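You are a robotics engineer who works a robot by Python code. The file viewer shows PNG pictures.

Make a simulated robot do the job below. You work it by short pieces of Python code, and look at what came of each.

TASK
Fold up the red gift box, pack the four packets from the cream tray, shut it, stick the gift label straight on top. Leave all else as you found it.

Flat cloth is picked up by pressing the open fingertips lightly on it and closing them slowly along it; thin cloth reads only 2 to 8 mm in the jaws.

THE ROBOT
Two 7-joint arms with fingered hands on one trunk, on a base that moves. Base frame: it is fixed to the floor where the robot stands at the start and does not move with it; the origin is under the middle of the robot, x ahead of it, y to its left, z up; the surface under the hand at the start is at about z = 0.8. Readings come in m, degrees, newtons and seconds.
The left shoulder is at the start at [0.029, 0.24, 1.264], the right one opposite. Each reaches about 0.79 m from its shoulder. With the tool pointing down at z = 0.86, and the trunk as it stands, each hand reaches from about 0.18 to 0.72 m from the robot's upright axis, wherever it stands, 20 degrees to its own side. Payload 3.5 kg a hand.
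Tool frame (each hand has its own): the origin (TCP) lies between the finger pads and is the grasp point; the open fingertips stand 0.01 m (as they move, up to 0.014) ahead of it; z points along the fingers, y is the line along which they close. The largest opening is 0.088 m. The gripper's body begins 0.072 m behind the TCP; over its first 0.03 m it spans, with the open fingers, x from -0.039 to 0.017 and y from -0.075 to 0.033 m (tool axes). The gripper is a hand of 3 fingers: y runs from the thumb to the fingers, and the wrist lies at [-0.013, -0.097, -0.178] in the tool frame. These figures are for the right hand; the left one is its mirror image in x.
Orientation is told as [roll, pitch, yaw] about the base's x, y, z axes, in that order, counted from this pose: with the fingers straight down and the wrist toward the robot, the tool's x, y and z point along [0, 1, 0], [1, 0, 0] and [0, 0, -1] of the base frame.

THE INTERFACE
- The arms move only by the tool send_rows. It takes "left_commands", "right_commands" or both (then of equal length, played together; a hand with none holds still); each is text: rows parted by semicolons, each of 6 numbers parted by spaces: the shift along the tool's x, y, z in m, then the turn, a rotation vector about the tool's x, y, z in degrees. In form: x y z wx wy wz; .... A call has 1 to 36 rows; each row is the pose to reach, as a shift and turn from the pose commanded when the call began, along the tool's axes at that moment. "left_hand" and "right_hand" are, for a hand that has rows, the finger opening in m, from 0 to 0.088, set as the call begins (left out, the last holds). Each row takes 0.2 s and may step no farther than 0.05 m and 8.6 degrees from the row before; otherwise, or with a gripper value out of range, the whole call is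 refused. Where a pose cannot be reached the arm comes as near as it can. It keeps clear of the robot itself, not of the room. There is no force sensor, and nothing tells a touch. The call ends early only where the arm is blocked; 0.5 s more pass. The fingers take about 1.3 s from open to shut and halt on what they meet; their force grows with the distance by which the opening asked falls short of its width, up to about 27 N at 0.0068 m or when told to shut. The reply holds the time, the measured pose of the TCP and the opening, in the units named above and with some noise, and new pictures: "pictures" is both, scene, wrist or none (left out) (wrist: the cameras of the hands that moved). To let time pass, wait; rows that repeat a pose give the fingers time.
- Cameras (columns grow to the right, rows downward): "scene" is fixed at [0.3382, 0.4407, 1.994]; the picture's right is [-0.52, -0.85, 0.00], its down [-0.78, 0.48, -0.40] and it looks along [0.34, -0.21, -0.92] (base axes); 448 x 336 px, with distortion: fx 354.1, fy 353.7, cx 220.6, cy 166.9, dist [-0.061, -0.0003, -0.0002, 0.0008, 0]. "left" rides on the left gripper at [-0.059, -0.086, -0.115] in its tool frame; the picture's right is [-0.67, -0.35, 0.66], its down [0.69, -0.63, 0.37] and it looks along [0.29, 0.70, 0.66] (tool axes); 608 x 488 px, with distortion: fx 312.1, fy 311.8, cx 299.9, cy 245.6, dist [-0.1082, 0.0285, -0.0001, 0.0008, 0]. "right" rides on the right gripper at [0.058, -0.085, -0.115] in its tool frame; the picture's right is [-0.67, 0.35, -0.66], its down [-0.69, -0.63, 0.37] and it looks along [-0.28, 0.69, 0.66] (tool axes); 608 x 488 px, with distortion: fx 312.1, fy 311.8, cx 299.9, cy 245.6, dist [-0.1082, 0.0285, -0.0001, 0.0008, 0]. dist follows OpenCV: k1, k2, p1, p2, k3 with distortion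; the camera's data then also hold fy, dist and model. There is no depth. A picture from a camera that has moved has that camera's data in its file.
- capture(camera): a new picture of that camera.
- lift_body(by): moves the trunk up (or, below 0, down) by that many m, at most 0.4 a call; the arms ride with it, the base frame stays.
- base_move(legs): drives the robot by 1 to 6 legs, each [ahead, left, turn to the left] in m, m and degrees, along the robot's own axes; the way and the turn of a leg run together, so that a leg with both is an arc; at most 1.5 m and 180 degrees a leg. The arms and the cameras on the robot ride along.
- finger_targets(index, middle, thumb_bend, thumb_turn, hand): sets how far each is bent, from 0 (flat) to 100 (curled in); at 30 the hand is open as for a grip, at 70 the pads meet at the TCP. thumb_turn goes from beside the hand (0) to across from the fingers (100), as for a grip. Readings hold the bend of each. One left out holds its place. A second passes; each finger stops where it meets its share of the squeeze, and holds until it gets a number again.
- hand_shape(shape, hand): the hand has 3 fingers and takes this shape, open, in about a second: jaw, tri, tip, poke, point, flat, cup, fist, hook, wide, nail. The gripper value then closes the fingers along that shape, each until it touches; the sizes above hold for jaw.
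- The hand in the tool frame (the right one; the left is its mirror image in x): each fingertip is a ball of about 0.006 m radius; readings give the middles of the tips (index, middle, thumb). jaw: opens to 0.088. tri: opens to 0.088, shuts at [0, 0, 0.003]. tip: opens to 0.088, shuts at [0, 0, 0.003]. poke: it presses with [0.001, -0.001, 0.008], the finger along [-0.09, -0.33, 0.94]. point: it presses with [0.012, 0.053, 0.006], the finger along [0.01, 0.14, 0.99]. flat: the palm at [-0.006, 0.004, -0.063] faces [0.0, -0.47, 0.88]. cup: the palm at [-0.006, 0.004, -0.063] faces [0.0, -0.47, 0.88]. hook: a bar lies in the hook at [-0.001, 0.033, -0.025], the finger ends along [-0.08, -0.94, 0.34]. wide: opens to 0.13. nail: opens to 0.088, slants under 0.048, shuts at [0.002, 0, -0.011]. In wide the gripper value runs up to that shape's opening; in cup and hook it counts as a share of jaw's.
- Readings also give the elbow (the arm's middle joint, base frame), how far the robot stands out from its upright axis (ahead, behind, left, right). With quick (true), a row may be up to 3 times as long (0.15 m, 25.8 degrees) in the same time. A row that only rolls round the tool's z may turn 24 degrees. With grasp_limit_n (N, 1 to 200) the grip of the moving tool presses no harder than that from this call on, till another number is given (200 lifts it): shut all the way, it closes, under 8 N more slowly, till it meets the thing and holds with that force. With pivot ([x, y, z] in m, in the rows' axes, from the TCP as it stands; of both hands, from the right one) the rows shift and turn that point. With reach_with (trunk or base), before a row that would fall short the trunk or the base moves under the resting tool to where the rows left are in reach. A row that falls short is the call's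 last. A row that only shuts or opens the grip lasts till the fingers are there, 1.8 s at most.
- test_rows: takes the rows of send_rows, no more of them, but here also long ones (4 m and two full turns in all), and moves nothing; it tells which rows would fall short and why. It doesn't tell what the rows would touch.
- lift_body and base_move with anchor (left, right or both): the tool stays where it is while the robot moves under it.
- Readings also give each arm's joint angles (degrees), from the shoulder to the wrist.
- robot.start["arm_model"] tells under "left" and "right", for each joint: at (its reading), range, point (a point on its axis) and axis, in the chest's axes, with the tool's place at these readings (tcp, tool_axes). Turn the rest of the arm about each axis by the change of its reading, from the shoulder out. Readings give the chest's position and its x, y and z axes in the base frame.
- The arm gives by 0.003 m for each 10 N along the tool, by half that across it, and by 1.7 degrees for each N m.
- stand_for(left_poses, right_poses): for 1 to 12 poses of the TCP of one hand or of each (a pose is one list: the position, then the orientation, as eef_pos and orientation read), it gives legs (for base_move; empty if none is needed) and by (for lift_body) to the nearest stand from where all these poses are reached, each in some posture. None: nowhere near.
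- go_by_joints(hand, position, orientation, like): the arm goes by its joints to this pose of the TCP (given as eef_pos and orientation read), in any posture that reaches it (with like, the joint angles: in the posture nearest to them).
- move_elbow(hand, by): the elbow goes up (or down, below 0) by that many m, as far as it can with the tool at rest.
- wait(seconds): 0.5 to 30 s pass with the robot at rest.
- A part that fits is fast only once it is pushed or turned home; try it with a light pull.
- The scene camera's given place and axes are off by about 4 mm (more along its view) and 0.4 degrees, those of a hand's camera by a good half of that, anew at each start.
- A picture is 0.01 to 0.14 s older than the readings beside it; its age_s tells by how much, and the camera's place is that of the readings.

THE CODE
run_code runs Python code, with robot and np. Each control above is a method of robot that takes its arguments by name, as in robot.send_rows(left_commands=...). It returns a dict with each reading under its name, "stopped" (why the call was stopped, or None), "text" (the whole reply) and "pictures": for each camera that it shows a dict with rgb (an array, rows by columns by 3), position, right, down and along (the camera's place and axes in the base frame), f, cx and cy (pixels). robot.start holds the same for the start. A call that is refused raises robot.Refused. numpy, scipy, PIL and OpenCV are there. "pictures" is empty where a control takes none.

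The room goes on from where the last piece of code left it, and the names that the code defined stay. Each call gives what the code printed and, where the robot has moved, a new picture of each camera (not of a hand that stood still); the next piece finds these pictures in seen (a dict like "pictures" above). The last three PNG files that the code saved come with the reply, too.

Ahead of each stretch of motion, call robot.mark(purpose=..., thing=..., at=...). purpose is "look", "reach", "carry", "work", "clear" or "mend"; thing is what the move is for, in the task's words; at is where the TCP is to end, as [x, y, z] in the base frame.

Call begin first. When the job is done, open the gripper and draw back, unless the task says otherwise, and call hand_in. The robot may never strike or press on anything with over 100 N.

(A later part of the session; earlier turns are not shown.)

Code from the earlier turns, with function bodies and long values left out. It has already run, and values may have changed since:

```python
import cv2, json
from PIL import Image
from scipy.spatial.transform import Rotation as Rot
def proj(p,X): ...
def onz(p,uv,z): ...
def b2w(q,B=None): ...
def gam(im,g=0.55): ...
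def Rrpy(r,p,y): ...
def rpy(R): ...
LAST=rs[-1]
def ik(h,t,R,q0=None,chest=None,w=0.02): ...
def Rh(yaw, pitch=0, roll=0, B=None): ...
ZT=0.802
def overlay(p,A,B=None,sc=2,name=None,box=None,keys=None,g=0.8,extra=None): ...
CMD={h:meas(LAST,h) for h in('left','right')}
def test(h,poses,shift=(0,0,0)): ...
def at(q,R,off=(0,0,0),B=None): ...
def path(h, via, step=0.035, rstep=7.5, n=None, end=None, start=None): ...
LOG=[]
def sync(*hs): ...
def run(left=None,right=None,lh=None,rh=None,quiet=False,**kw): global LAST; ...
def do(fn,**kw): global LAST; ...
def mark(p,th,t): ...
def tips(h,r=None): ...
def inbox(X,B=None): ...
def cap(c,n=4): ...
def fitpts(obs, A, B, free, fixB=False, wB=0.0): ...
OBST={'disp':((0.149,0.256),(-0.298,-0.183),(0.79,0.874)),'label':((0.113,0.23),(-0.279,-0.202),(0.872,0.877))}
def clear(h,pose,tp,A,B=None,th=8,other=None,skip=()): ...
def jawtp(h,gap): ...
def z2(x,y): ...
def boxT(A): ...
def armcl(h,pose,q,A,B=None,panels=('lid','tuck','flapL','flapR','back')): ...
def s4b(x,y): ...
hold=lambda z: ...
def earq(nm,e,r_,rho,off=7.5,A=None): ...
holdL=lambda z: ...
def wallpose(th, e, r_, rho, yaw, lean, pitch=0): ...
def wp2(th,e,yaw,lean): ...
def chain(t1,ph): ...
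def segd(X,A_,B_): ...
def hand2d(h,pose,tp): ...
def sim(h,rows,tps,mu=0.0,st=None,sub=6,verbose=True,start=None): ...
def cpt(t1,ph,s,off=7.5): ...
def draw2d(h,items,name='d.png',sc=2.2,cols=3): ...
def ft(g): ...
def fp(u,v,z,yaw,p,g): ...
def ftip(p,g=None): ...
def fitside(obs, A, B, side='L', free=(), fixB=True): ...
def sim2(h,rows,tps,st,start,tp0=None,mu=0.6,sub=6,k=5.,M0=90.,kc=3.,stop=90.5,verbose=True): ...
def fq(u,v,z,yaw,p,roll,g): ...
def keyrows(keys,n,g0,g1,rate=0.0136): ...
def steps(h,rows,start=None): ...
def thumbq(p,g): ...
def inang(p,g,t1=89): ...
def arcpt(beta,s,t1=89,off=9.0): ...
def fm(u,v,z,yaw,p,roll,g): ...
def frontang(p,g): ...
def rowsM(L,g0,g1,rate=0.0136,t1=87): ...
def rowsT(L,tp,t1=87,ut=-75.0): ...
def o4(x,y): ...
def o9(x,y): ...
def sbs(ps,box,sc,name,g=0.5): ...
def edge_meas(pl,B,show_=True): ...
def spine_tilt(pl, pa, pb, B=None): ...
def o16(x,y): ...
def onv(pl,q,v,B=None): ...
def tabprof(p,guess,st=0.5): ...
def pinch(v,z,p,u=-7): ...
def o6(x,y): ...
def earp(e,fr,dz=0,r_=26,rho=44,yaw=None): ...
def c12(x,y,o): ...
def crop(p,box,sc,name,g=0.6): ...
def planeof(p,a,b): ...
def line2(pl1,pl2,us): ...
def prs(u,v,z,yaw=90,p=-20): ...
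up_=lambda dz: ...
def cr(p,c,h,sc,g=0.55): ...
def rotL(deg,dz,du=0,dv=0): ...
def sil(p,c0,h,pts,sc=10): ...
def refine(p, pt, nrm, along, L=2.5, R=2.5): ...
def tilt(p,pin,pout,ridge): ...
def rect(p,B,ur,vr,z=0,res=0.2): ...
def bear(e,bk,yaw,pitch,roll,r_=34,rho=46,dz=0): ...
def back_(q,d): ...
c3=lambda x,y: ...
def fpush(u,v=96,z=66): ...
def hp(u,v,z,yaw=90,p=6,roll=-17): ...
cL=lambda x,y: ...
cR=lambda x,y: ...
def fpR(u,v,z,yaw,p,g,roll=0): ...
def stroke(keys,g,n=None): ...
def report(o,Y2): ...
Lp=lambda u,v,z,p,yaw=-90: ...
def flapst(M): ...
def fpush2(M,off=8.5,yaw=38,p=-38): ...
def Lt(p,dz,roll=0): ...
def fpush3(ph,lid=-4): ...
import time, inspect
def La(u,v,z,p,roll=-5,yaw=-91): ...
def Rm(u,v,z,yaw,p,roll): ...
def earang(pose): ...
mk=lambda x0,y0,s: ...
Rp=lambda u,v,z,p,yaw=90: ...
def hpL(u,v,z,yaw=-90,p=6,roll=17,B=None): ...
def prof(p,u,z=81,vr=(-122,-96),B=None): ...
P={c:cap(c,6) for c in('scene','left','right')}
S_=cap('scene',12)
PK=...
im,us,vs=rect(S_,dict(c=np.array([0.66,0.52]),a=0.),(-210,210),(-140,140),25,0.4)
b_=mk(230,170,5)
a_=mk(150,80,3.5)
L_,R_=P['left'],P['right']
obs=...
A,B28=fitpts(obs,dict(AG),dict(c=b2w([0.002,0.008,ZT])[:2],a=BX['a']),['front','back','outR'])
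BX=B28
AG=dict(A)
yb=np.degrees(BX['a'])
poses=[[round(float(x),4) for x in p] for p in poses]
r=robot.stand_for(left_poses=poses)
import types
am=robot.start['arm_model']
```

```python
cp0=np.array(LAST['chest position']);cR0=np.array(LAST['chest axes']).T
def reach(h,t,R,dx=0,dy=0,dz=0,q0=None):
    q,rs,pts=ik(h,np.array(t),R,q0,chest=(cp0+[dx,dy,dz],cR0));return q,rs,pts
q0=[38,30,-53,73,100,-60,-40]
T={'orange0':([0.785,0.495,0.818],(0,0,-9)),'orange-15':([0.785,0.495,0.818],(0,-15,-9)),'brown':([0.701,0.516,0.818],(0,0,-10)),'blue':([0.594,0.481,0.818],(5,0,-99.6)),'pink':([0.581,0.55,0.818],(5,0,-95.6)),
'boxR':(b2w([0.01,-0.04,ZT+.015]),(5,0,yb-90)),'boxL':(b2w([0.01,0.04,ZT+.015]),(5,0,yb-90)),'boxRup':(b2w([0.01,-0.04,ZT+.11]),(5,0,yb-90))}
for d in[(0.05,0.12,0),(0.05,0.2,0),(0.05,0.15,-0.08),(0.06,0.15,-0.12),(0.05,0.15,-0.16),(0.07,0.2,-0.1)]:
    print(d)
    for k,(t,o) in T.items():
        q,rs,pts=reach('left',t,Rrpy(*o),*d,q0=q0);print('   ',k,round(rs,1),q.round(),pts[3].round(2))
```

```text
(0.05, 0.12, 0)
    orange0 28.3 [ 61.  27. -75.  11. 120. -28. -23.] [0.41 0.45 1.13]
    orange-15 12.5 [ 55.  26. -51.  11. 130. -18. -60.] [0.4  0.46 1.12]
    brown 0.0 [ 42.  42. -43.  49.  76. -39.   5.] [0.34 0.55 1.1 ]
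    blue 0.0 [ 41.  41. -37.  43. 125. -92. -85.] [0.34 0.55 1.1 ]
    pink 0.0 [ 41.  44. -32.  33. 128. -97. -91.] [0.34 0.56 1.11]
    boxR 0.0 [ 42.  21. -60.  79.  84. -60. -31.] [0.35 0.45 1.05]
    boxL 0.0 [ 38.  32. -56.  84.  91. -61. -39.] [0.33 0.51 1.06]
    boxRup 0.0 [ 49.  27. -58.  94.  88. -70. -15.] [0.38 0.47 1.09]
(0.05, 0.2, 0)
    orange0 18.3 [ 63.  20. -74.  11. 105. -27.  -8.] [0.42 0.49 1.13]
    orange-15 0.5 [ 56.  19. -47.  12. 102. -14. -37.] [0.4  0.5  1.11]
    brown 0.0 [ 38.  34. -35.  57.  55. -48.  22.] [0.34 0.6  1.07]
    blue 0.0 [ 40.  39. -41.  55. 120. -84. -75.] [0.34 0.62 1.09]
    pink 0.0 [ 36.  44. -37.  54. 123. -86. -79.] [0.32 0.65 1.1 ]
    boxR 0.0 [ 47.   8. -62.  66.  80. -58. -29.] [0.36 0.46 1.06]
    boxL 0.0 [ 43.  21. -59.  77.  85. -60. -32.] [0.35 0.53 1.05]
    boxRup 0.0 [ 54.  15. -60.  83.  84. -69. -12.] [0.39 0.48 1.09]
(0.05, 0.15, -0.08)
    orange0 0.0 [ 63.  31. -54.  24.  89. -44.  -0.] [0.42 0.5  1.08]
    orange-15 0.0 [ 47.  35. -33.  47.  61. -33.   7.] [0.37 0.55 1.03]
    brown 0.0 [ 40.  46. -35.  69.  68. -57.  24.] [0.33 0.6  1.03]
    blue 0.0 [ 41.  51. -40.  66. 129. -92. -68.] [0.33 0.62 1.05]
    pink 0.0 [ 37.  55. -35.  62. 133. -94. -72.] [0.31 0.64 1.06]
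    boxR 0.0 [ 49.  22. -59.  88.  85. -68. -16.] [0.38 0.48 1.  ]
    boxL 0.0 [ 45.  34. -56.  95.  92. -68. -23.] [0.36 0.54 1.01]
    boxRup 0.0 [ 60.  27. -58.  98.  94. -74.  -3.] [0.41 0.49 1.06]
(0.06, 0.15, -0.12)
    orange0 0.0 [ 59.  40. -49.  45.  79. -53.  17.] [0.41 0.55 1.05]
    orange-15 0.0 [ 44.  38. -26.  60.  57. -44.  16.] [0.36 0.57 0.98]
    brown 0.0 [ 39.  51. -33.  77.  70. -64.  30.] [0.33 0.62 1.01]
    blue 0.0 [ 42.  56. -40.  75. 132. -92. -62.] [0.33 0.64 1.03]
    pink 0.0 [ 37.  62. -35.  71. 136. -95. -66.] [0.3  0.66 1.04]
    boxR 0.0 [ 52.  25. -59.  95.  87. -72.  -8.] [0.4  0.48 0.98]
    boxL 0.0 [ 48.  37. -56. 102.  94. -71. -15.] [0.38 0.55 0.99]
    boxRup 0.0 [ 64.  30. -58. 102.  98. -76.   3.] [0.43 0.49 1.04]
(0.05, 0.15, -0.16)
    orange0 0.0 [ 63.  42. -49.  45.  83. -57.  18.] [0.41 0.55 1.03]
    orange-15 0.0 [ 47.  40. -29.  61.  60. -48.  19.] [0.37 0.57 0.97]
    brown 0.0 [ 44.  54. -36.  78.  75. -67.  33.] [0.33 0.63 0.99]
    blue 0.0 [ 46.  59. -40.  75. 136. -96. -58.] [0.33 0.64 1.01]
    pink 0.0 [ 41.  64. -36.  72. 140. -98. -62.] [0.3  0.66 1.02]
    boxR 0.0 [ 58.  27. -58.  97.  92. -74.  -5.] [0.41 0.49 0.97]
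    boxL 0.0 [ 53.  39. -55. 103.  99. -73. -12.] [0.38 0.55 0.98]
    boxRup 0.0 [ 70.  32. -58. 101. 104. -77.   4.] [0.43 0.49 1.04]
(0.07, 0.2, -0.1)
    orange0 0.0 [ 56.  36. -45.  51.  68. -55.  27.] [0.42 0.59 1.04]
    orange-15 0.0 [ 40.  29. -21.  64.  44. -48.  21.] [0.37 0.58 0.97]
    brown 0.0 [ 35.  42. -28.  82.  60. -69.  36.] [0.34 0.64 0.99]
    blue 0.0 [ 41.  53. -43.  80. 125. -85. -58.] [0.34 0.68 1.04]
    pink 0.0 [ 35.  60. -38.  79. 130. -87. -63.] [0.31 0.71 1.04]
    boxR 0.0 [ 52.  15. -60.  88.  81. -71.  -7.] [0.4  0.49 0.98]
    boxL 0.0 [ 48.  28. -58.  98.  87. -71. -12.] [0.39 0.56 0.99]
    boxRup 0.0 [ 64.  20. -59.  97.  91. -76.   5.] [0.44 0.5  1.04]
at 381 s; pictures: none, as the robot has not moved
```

```python
def Rb(B=None): return Rot.from_euler('z',(B or BX)['a']).as_matrix()
def lidfr(phi,H=(70,78.5)):
    f=np.radians(phi);return np.array([H[0],0,H[1]]),np.array([-np.sin(f),0,np.cos(f)]),np.array([np.cos(f),0,np.sin(f)])
def sidepose(h,phi,s,v,n,gam_=20,psi=0,off=(0,0,0),H=(70,78.5),B=None):
    # hand from the side, fingers behind the lid; gam_: fingers point down along the lid; psi: fingers point backward
    o,es,no=lidfr(phi,H);sg=1 if h=='left' else -1;ev=np.array([0,sg,0.]);g=np.radians(gam_);p=np.radians(psi)
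    z0=-ev*np.cos(p)+no*np.sin(p);y=no*np.cos(p)+ev*np.sin(p)
    Rg=Rot.from_rotvec(no*g*sg).as_matrix()
    if (Rg@(-ev))@es>0: Rg=Rg.T
    z=Rg@z0;y=Rg@y;R=Rb(B)@np.c_[np.cross(y,z),y,z]
    return at(o+es*s+ev*v+no*n,R,off,B)
for d in[(0.05,0.14,0),(0.05,0.14,-0.07)]:
    print(d)
    for h,q0 in(('left',[38,30,-53,73,100,-60,-40]),('right',[30,50,-60,90,10,30,20])):
        for a in[(0,85,160,35,20),(0,90,78,0,20),(30,90,78,0,20),(60,90,78,0,20),(0,90,78,0,40),(60,90,78,0,40)]:
            t,R=sidepose(h,*a);q,rs,pts=reach(h,t,R,*d,q0=q0);q0=q;print('  ',h,a,round(rs,1),q.round(),'el',pts[3].round(2),'wr',inbox(pts[5]).round(),np.round(rpy(R)))
```

```text
(0.05, 0.14, 0)
   left (0, 85, 160, 35, 20) 0.0 [ 27.  46. -36.  83. 133. -33.   8.] el [0.28 0.6  1.07] wr [  8. 331. 212.] [-70.   0.  -4.]
   left (0, 90, 78, 0, 20) 0.0 [ 35.  50. -58.  97. 125.  -7.  11.] el [0.3  0.61 1.1 ] wr [-27. 249. 217.] [-70.   0.  -4.]
   left (30, 90, 78, 0, 20) 0.0 [  5.  26. -23.  96. 134. -33. -38.] el [0.18 0.53 0.99] wr [-84. 249. 150.] [-70. -30.  -4.]
   left (60, 90, 78, 0, 20) 0.0 [  2.  10. -10.  78. 156. -72. -72.] el [0.16 0.46 0.96] wr [-99. 249.  64.] [-70. -60.  -4.]
   left (0, 90, 78, 0, 40) 0.0 [ 15.  -4.   4. 104.  65. -89.  44.] el [0.23 0.39 0.97] wr [-27. 222. 273.] [-50.   0.  -4.]
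   left (60, 90, 78, 0, 40) 0.0 [  2.  32. -40.  94.   5.  36.  24.] el [0.16 0.55 1.  ] wr [-147.  222.   92.] [-50. -60.  -4.]
   right (0, 85, 160, 35, 20) 0.0 [ 44.  65. -76.  95.  52.  19.  84.] el [ 0.3  -0.31  1.17] wr [   8. -332.  212.] [70.  0. -4.]
   right (0, 90, 78, 0, 20) 0.1 [ 57.  60. -93. 105. 104.  29.  31.] el [ 0.35 -0.28  1.19] wr [ -27. -250.  218.] [70.  0. -4.]
   right (30, 90, 78, 0, 20) 0.0 [ 42.  56. -88. 103.  73.  52.  11.] el [ 0.31 -0.28  1.13] wr [ -83. -250.  150.] [ 70. -30.  -4.]
   right (60, 90, 78, 0, 20) 0.0 [ 33.  45. -87.  85.  37.  78.  -3.] el [ 0.29 -0.25  1.07] wr [ -99. -250.   64.] [ 70. -60.  -4.]
   right (0, 90, 78, 0, 40) 0.1 [ 28.  49. -45. 112.  44. -40.  95.] el [ 0.28 -0.27  1.09] wr [ -27. -222.  273.] [50.  0. -4.]
   right (60, 90, 78, 0, 40) 0.0 [ -7.  25. -32.  98.  -0.  33.  23.] el [ 0.11 -0.18  0.98] wr [-147. -222.   92.] [ 50. -60.  -4.]
(0.05, 0.14, -0.07)
   left (0, 85, 160, 35, 20) 0.0 [ 34.  57. -43.  94. 133. -25.  17.] el [0.29 0.64 1.06] wr [  8. 331. 212.] [-70.   0.  -4.]
   left (0, 90, 78, 0, 20) 0.0 [ 28.  47. -37. 107.  83. -27.  60.] el [0.28 0.61 1.01] wr [-27. 249. 217.] [-70.   0.  -4.]
   left (30, 90, 78, 0, 20) 0.0 [ 25.  54. -53. 110.  49.  16.  48.] el [0.26 0.63 1.02] wr [-83. 249. 150.] [-70. -30.  -4.]
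   left (60, 90, 78, 0, 20) 0.0 [ 21.  47. -57.  96.  18.  52.  29.] el [0.24 0.61 0.99] wr [-99. 249.  64.] [-70. -60.  -4.]
   left (0, 90, 78, 0, 40) 0.0 [ 48.  59. -58. 113.  58. -35.  96.] el [0.33 0.63 1.1 ] wr [-27. 222. 273.] [-50.   0.  -4.]
   left (60, 90, 78, 0, 40) 0.0 [  1.  35. -35. 110.  11.  22.  29.] el [0.15 0.57 0.94] wr [-147.  222.   92.] [-50. -60.  -4.]
   right (0, 85, 160, 35, 20) 0.0 [ 48.  73. -73. 105.  60.  12.  85.] el [ 0.29 -0.32  1.15] wr [   8. -332.  212.] [70.  0. -4.]
   right (0, 90, 78, 0, 20) 0.0 [ 28.  55. -44. 114.  43. -19. 101.] el [ 0.27 -0.29  1.04] wr [ -27. -250.  218.] [70.  0. -4.]
   right (30, 90, 78, 0, 20) 0.0 [  8.  43. -34. 115.  17.   3.  74.] el [ 0.19 -0.26  0.97] wr [ -83. -250.  150.] [ 70. -30.  -4.]
   right (60, 90, 78, 0, 20) 0.0 [  3.  35. -35. 101.  -5.  41.  45.] el [ 0.16 -0.23  0.94] wr [ -99. -250.   64.] [ 70. -60.  -4.]
   right (0, 90, 78, 0, 40) 0.0 [ 34.  54. -42. 120.  52. -49. 102.] el [ 0.3  -0.28  1.05] wr [ -27. -222.  273.] [50.  0. -4.]
   right (60, 90, 78, 0, 40) 0.0 [ -9.  26. -28. 113.   0.  17.  33.] el [ 0.1  -0.19  0.92] wr [-147. -222.   92.] [ 50. -60.  -4.]
at 381 s; pictures: none, as the robot has not moved
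```

```python
print(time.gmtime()[3:5],LAST['clock'],inbox(CMD['right'][0]),inbox(tips('right')))
D=np.array([0.05,0.15,-0.07])
pk=sidepose('right',0,95,265,-50,20);parkR=(pk[0]-D,pk[1]);print(parkR[0],pk[0])
c=inbox(CMD['right'][0]);yw=rpy(CMD['right'][1])[2]-np.degrees(BX['a'])
tpRo=jawtp('right',0.045)
viaR=[Rp(c[0]-2,-114,60,6,yw),Rp(c[0]-8,-113,98,0,yw),at((-25,-150,135),Rh(80,-12,-3)),at((-35,-270,195),Rot.from_matrix([Rh(80,-12,-3),parkR[1]]).mean().as_matrix()),parkR]
rowsR=path('right',viaR,step=0.035)
for p in rowsR: print(inbox(p[0]),clear('right',p,tpRo,AG,BX,th=9))
print(len(rowsR),test('right',rowsR))
hovL=(np.array([0.565,0.545,0.915]),Rrpy(5,-3,-95));hov0=(hovL[0]-D,hovL[1])
tpO=jawtp('left',0.088)
viaL=[(np.array([0.455,0.25,0.95]),Rrpy(8,-4,-94)),(np.array([0.48,0.35,0.975]),Rrpy(6,-3,-95)),hov0]
rowsL=path('left',viaL,step=0.035)
for p in rowsL: print(inbox(p[0]),clear('left',p,tpO,AG,BX,th=15))
print(len(rowsL),test('left',rowsL))
print(clear('left',CMD['left'],tpO,AG,BX,th=15))
```

```text
(13, 16) 380.6 [   0.6 -123.3   30. ] [[  -2.6  -96.1   22.2]
 [  11.7  -95.4   22.3]
 [  -2.5 -151.2   33.8]]
[ 0.458  -0.2479  1.0455] [ 0.508  -0.0979  0.9755]
[  -1.5 -113.9   61.5] []
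[  -6.5 -113.    94.2] []
[ -16.2 -125.4  118. ] []
[ -24.9 -149.7  134.8] []
[ -29.1 -172.2  149.6] []
[ -31.9 -190.3  159.9] []
[ -33.8 -206.   167.8] []
[ -35.  -220.9  174.7] []
[ -35.7 -235.8  181. ] []
[ -35.8 -251.4  187.5] []
[ -35.1 -268.8  194.5] []
[ -33.7 -288.1  202.2] []
[ -32.3 -308.2  209.6] []
[ -30.6 -328.9  216.9] []
[ -28.6 -350.2  223.9] []
[ -26.2 -372.2  230.7] []
[ -23.2 -394.8  237.3] []
[ -19.7 -418.1  243.5] []
18 ['every row is in reach']
[-56.  -12.6 123.4] []
[-56.8  18.6 132. ] []
[-56.9  49.9 140.5] []
[-56.5  81.2 148.7] []
[-54.1 112.4 156.7] []
[-48.6 143.4 164.4] []
[-40.5 173.9 171.6] []
[-26.7 202.3 177.9] []
[ -6.6 227.2 183. ] []
9 ['every row is in reach']
[]
at 381 s; pictures: scene
```

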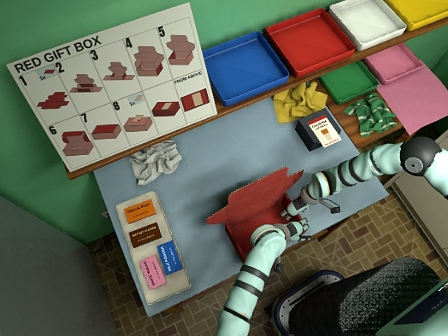

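```python
rowsL=path('left',viaL,step=0.03,end=0.015)
rowsR=path('right',viaR,step=0.04,rstep=8.2)
print(len(rowsL),len(rowsR))
mark('clear','red gift box',parkR[0])
r=run(left=rowsL,right=rowsR)
mark('reach','pink packet',hovL[0])
r=do('hand_shape',shape='jaw',hand='left')
P={c:cap(c,6) for c in('scene','left','right')};PT0=P
Image.fromarray(cv2.resize(gam(P['left']['rgb'],0.8),None,fx=1.8,fy=1.8,interpolation=cv2.INTER_CUBIC)).save('l.png')
overlay(P['scene'],AG,BX,4,'s.png',(190,100,420,336));overlay(P['right'],AG,BX,2,'r.png',g=0.8)
```

```text
11 16
{"left joints allow a turn about the tool's z of": [180.0, -60.0], "right joints allow a turn about the tool's z of": [20.0, -350.0]}
left pos [0.5185 0.3963 0.9862] box [ -3.2 228.7 184.2] rpy [5.1, -2.8, -94.9] err mm [3.5 1.3 1.2] deg [ 0.2 -0.1  0.1] gap 0.0401 bend [60.0, 52.0, 74.0, 14.0]
   tips [[-6.0, 28.5, -13.8], [9.2, 31.0, -7.0], [-41.2, 41.2, -34.5]] q [40.7, 68.7, -40.7, 75.3, 145.3, -92.7, -65.2]
right pos [ 0.4589 -0.2491  1.0448] box [ -18.7 -419.2  242.8] rpy [69.9, -0.2, -3.8] err mm [ 0.9 -1.2 -0.7] deg [-0.1 -0.2  0.1] gap 0.0454 bend [50.0, 50.0, 50.0, 100.0]
   tips [[5.3, 27.3, 3.5], [-8.9, 29.2, 3.0], [0.0, -28.8, 2.1]] q [35.1, 94.6, -72.5, 113.3, 38.3, 31.8, 94.1]
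at 386 s; pictures: scene, right, left, l.png, s.png, r.png
```

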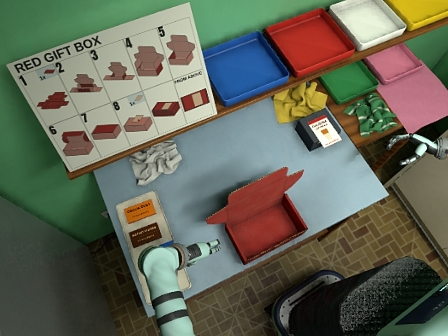

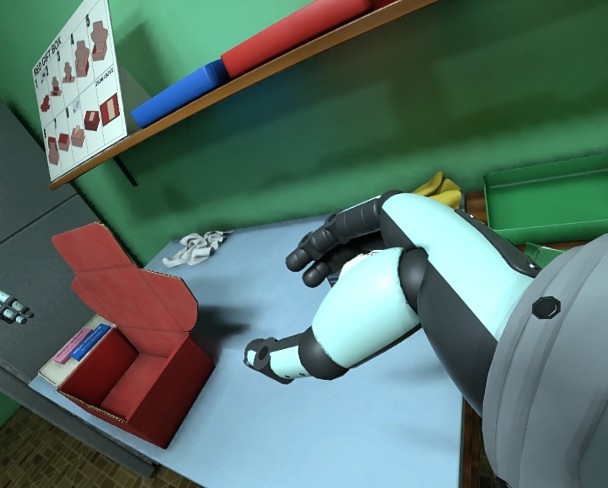

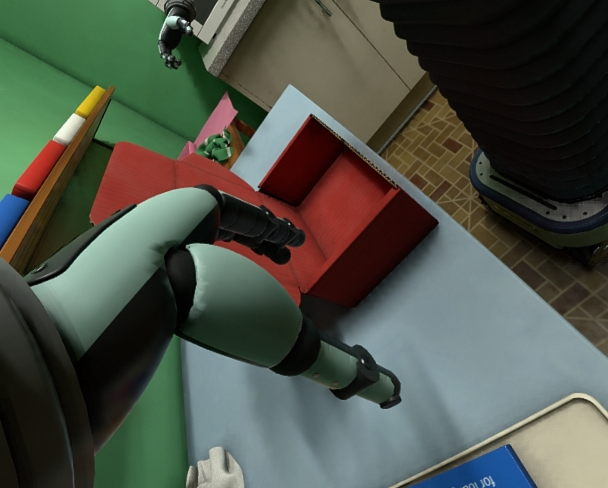

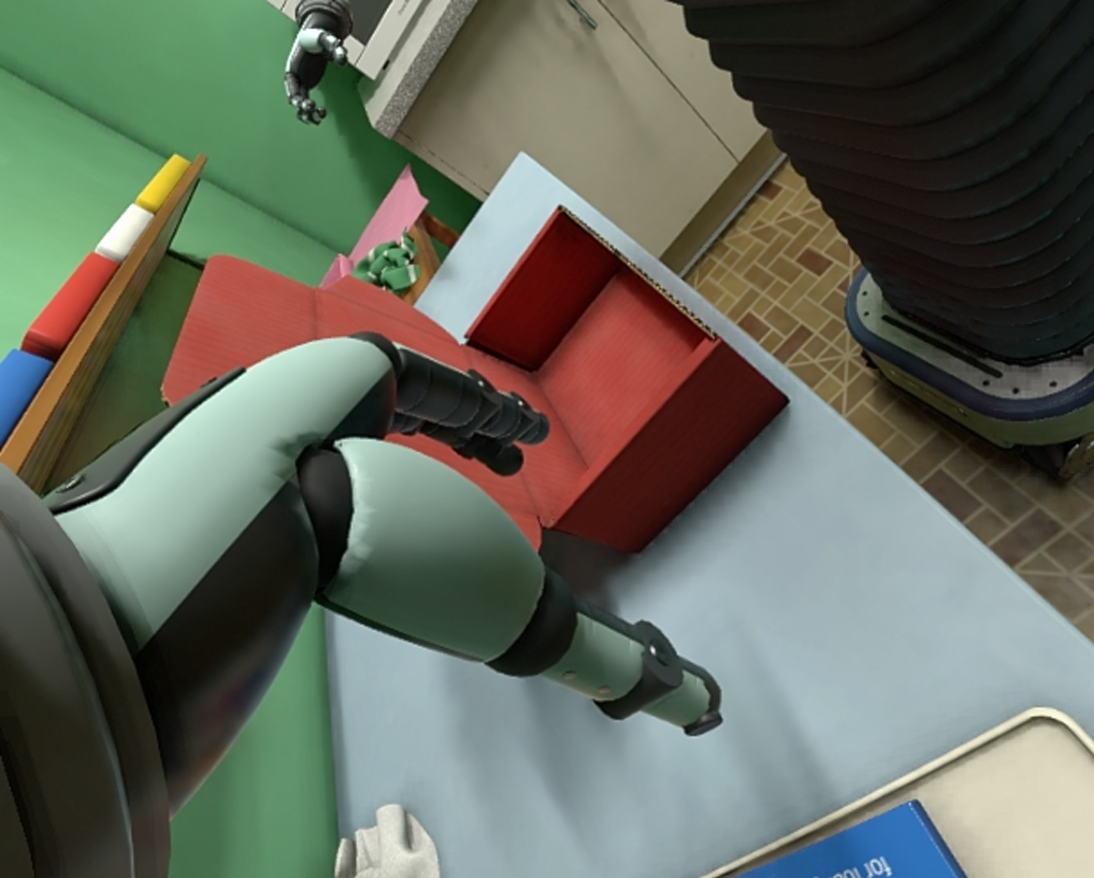

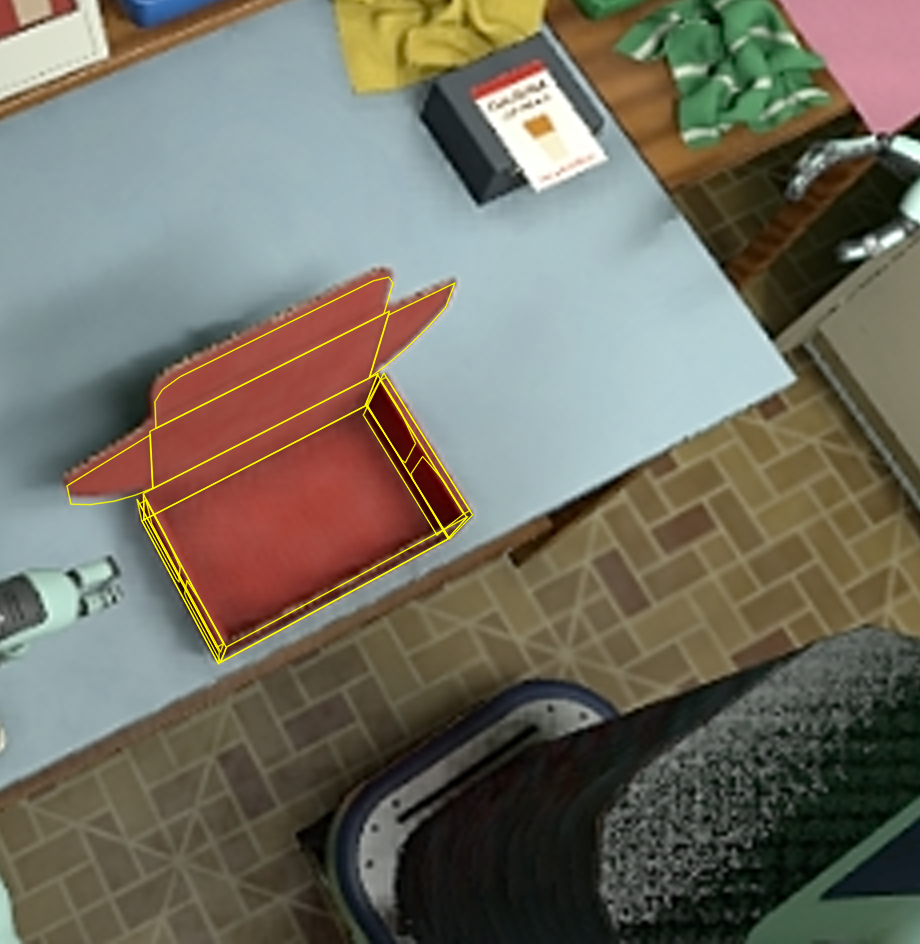

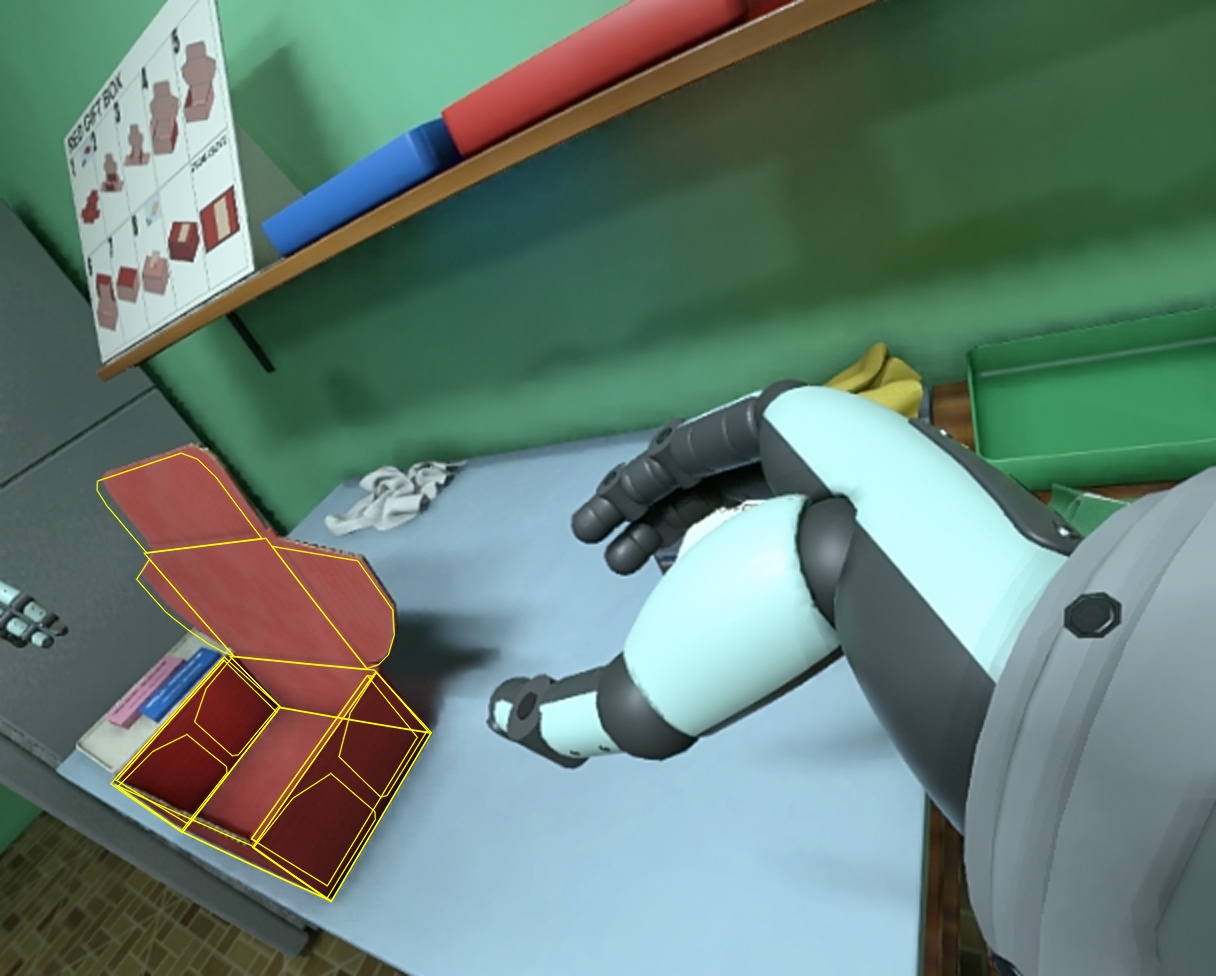

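```python
crop(P['left'],(245,100,450,315),5,'a.png',0.55)
crop(P['right'],(40,300,225,460),6,'b.png',0.55)
```

```text
at 386 s; pictures: a.png, b.png
```

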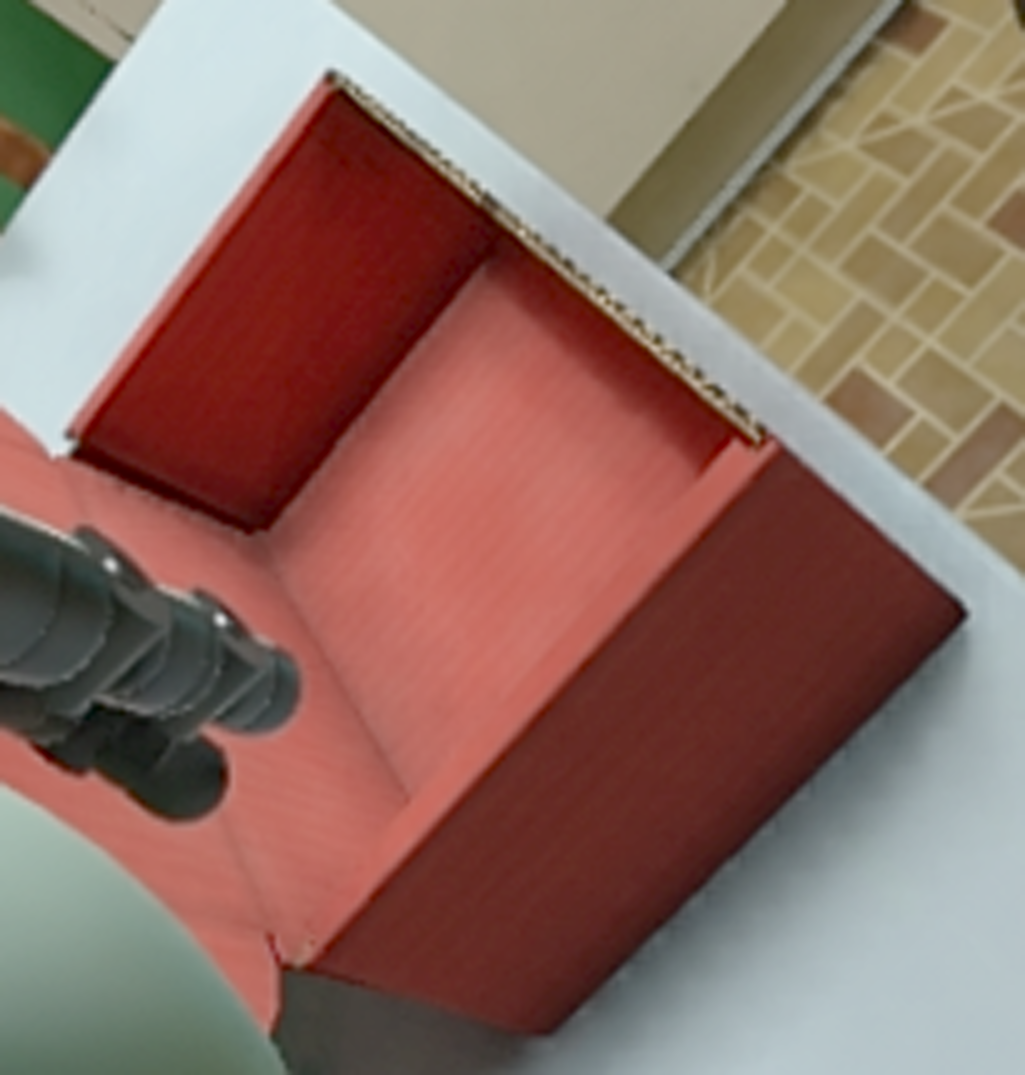

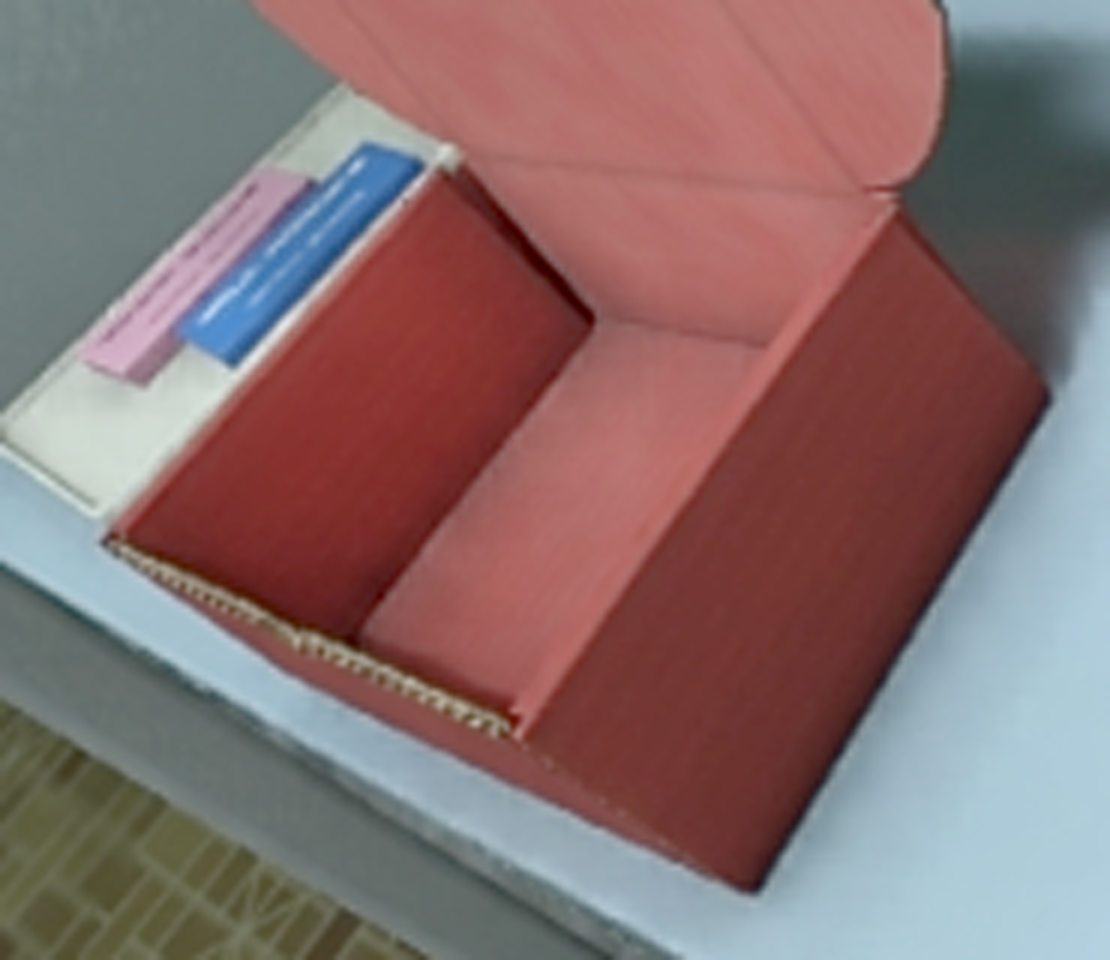

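```python
S_=P['scene']
Image.fromarray(cv2.resize(gam(S_['rgb'],0.6),None,fx=2.6,fy=2.6,interpolation=cv2.INTER_CUBIC)).save('a.png')
for q in[(70,252),(100,290),(140,335),(0,160)]: print(q,onz(S_,q,0.0).round(2))
print(LAST['stands out'],LAST['left_elbow'],LAST['right_elbow'])
for q in[(272,305),(290,284),(322,270),(342,277)]: print('base',onz(S_,q,0.2).round(2),onz(S_,q,0.3).round(2))
```

```text
(70, 252) [[ 1.09  0.98 -0.  ]]
(100, 290) [[0.81 0.92 0.  ]]
(140, 335) [[ 0.5   0.83 -0.  ]]
(0, 160) [[1.87 1.16 0.  ]]
[0.521, 0.259, 0.561, 0.603] [0.2386, 0.5236, 1.1996] [0.1496, -0.505, 1.2865]
base [[0.27 0.19 0.2 ]] [[0.28 0.21 0.3 ]]
base [[0.31 0.06 0.2 ]] [[0.31 0.09 0.3 ]]
base [[ 0.28 -0.11  0.2 ]] [[ 0.28 -0.08  0.3 ]]
base [[ 0.2  -0.17  0.2 ]] [[ 0.21 -0.14  0.3 ]]
at 386 s; pictures: a.png
```

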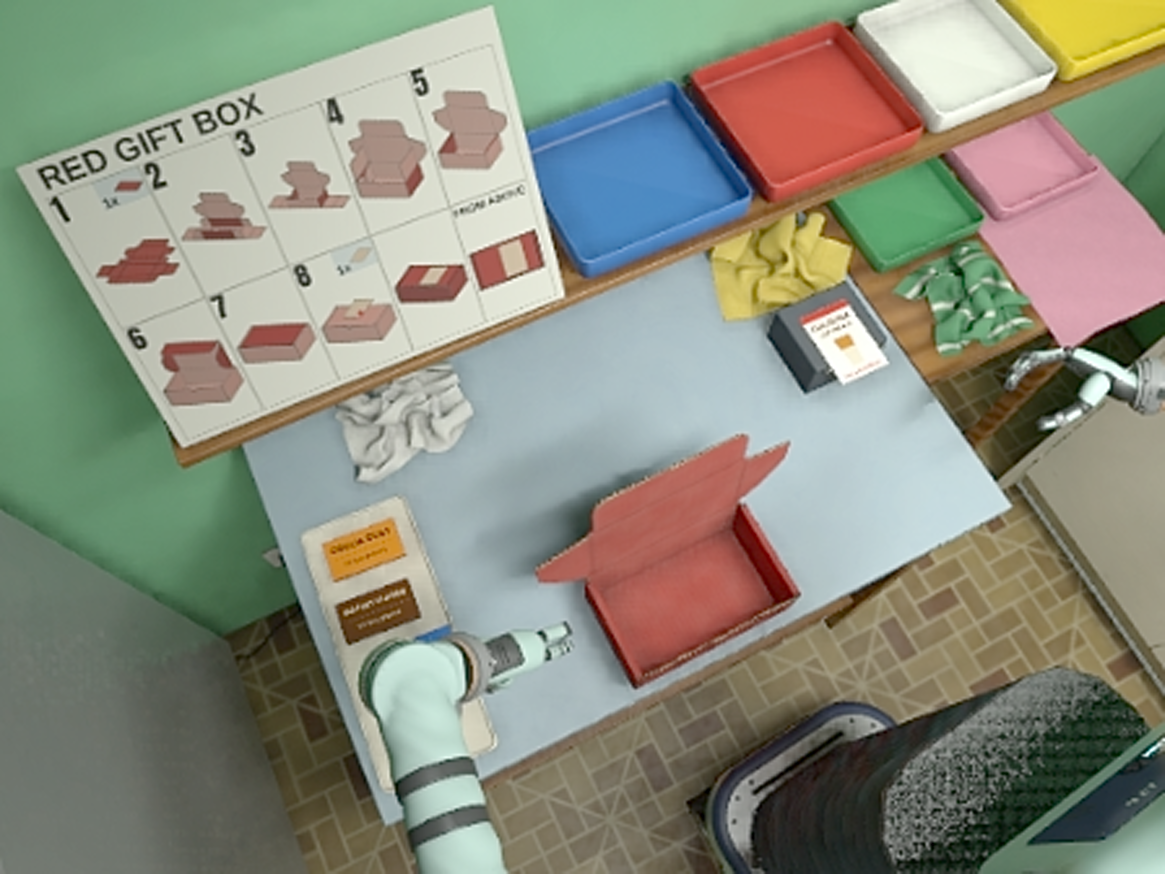

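```python
for q in[(86.5,245),(100,288),(115,335),(0,197)]: print(q,onz(S_,q,0.0).round(2))
# upper back edge of the fridge side as a vertical line through its rear floor corner
X=onz(S_,(86.5,245),0.0)[0]
print([np.round(proj(S_,np.array([[X[0],X[1],z]]))[0]) for z in(0.5,0.9,1.2)])
```

```text
(86.5, 245) [[1.07 0.88 0.  ]]
(100, 288) [[ 0.82  0.91 -0.  ]]
(115, 335) [[0.56 0.94 0.  ]]
(0, 197) [[1.62 1.23 0.  ]]
[array([ 47., 222.]), array([ -5., 191.]), array([-70., 151.])]
at 386 s; pictures: none, as the robot has not moved
```

```python
mark('reach','pink packet',hovL[0])
r=do('base_move',legs=[[0.05,0.15,0]])
print(r['robot x, y, heading'],r['left_eef_pos'],r['right_eef_pos'])
PT1={c:cap(c,6) for c in('left',)}
r=do('lift_body',by=-0.07)
print(r['robot x, y, heading'],r['left_eef_pos'],r['left_orientation'],r['right_eef_pos'],r['right_orientation'],r['chest position'],r['chest axes'])
sync('left','right')
P={c:cap(c,6) for c in('scene','left')};PT2=P
Image.fromarray(cv2.resize(gam(P['left']['rgb'],0.9),None,fx=2,fy=2,interpolation=cv2.INTER_CUBIC)).save('l.png')
Image.fromarray(cv2.resize(gam(PT1['left']['rgb'],0.9),None,fx=2,fy=2,interpolation=cv2.INTER_CUBIC)).save('l1.png')
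```

```text
[0.1087, 0.1784, -0.1] [0.5725, 0.544, 0.9843] [0.5112, -0.0974, 1.0457]
[0.1087, 0.1782, -0.1] [0.5706, 0.545, 0.9169] [5.0, -2.7, -95.0] [0.5104, -0.0981, 0.9767] [69.7, -0.2, -3.9] [0.1107, 0.1806, 1.195] [[0.9957, -0.003, -0.0921], [0.003, 1.0, 0.0], [0.0921, -0.0002, 0.9958]]
at 389 s; pictures: scene, right, left, l.png, l1.png
```

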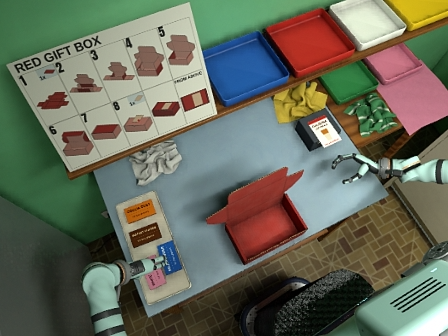

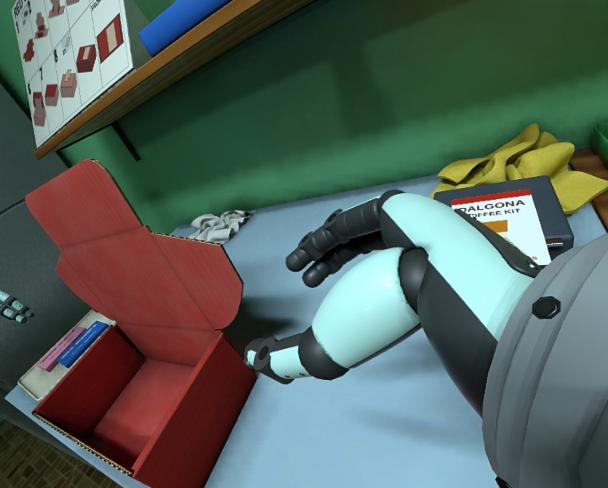

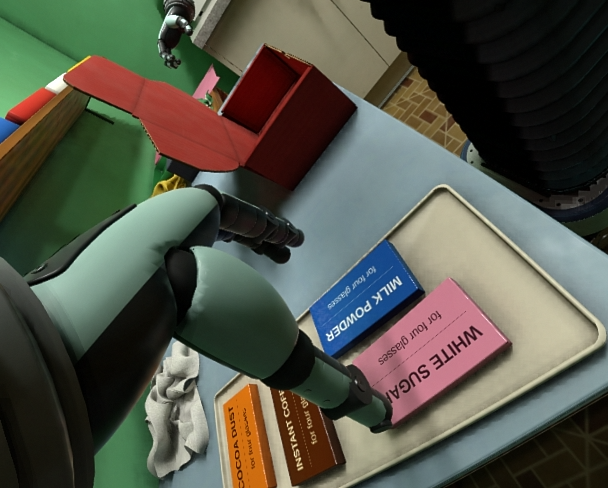

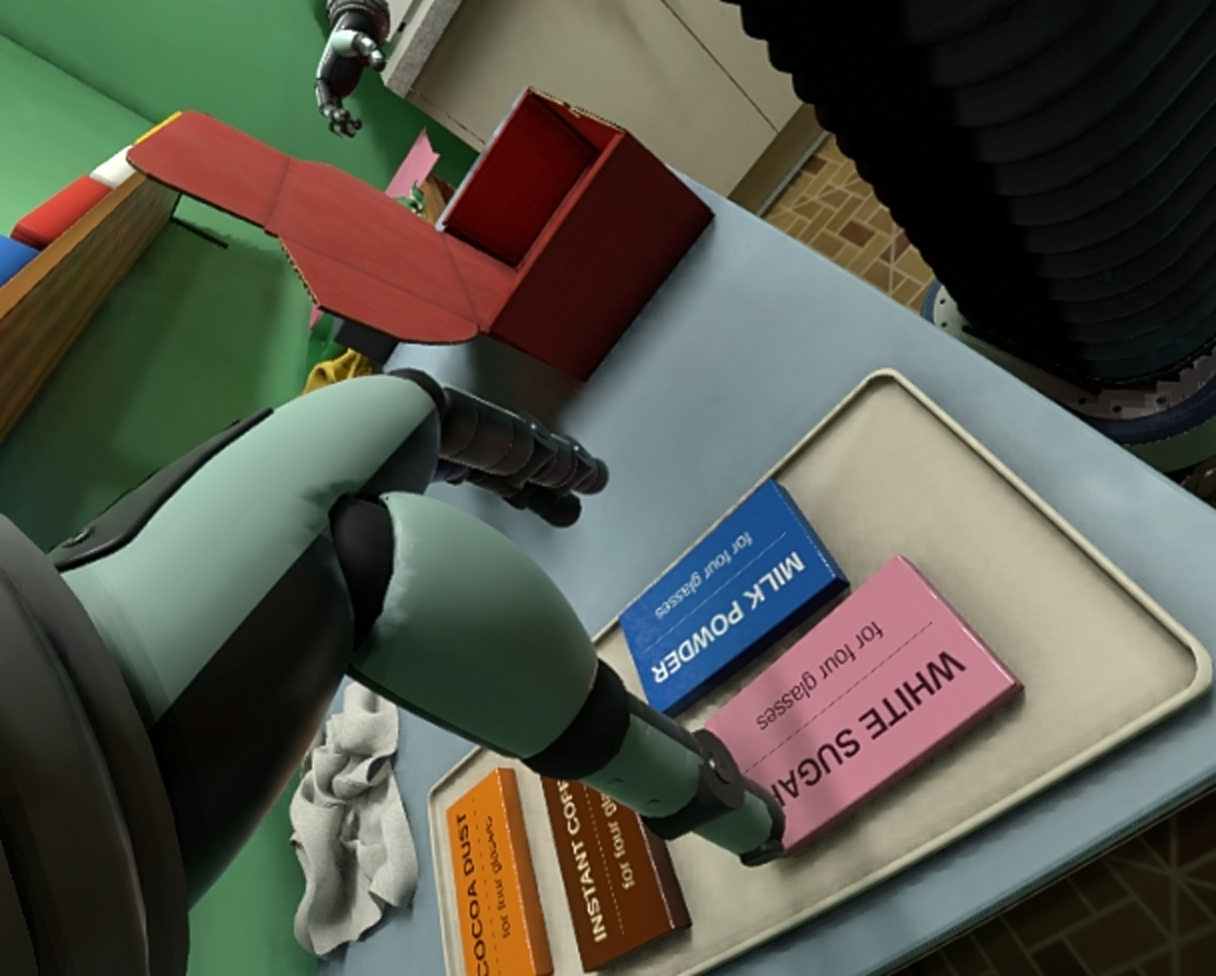

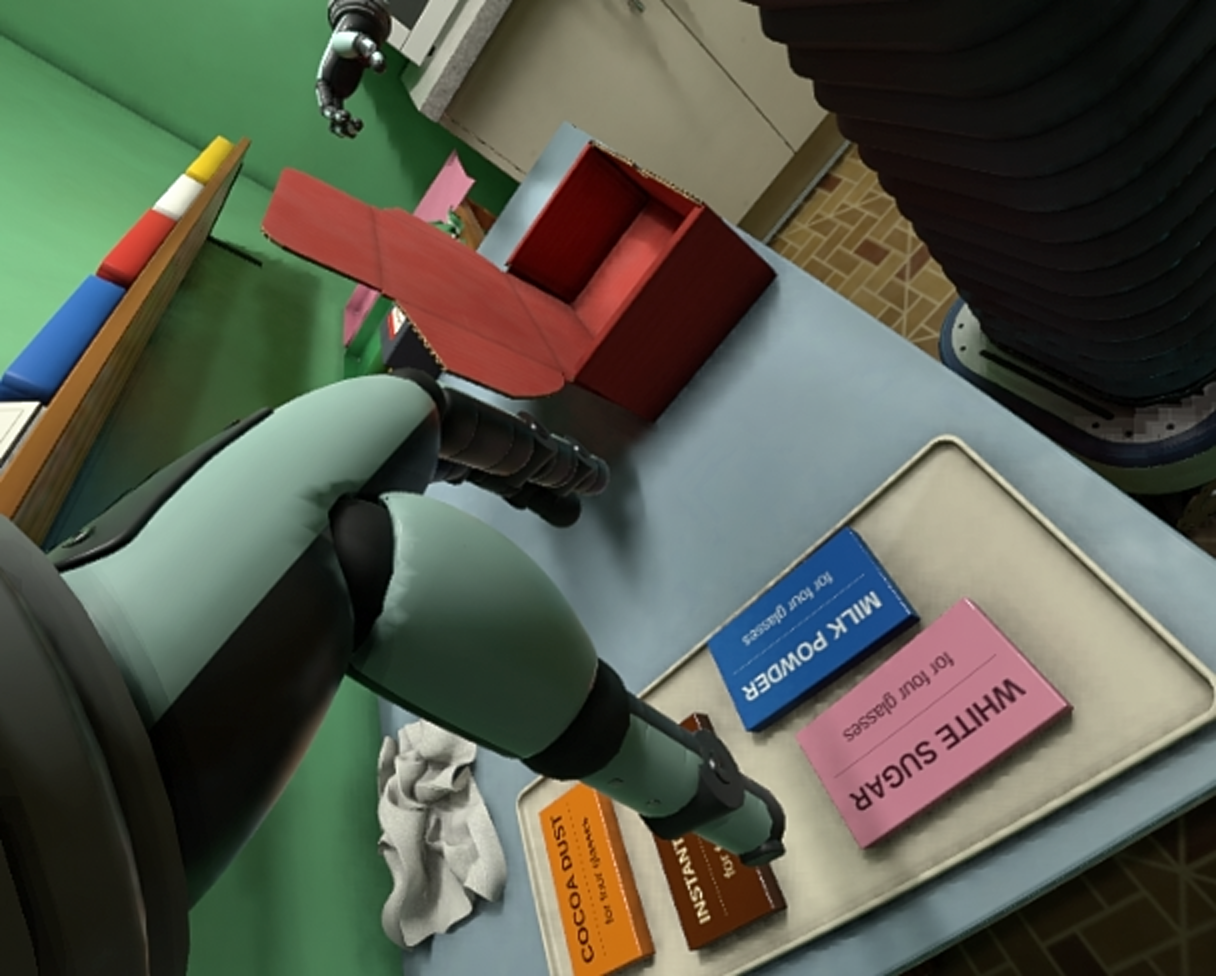

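```python
crop(PT2['left'],(290,220,530,440),5,'a.png',0.8)
crop(PT1['left'],(330,245,560,435),5,'b.png',0.8)
im=np.hstack([cv2.resize(gam(PT1['left']['rgb'][345:488,255:405],0.8),None,fx=4,fy=4,interpolation=cv2.INTER_CUBIC),cv2.resize(gam(PT2['left']['rgb'][345:488,205:355],0.8),None,fx=4,fy=4,interpolation=cv2.INTER_CUBIC)]);Image.fromarray(im).save('c.png')
```

```text
at 389 s; pictures: a.png, b.png, c.png
```

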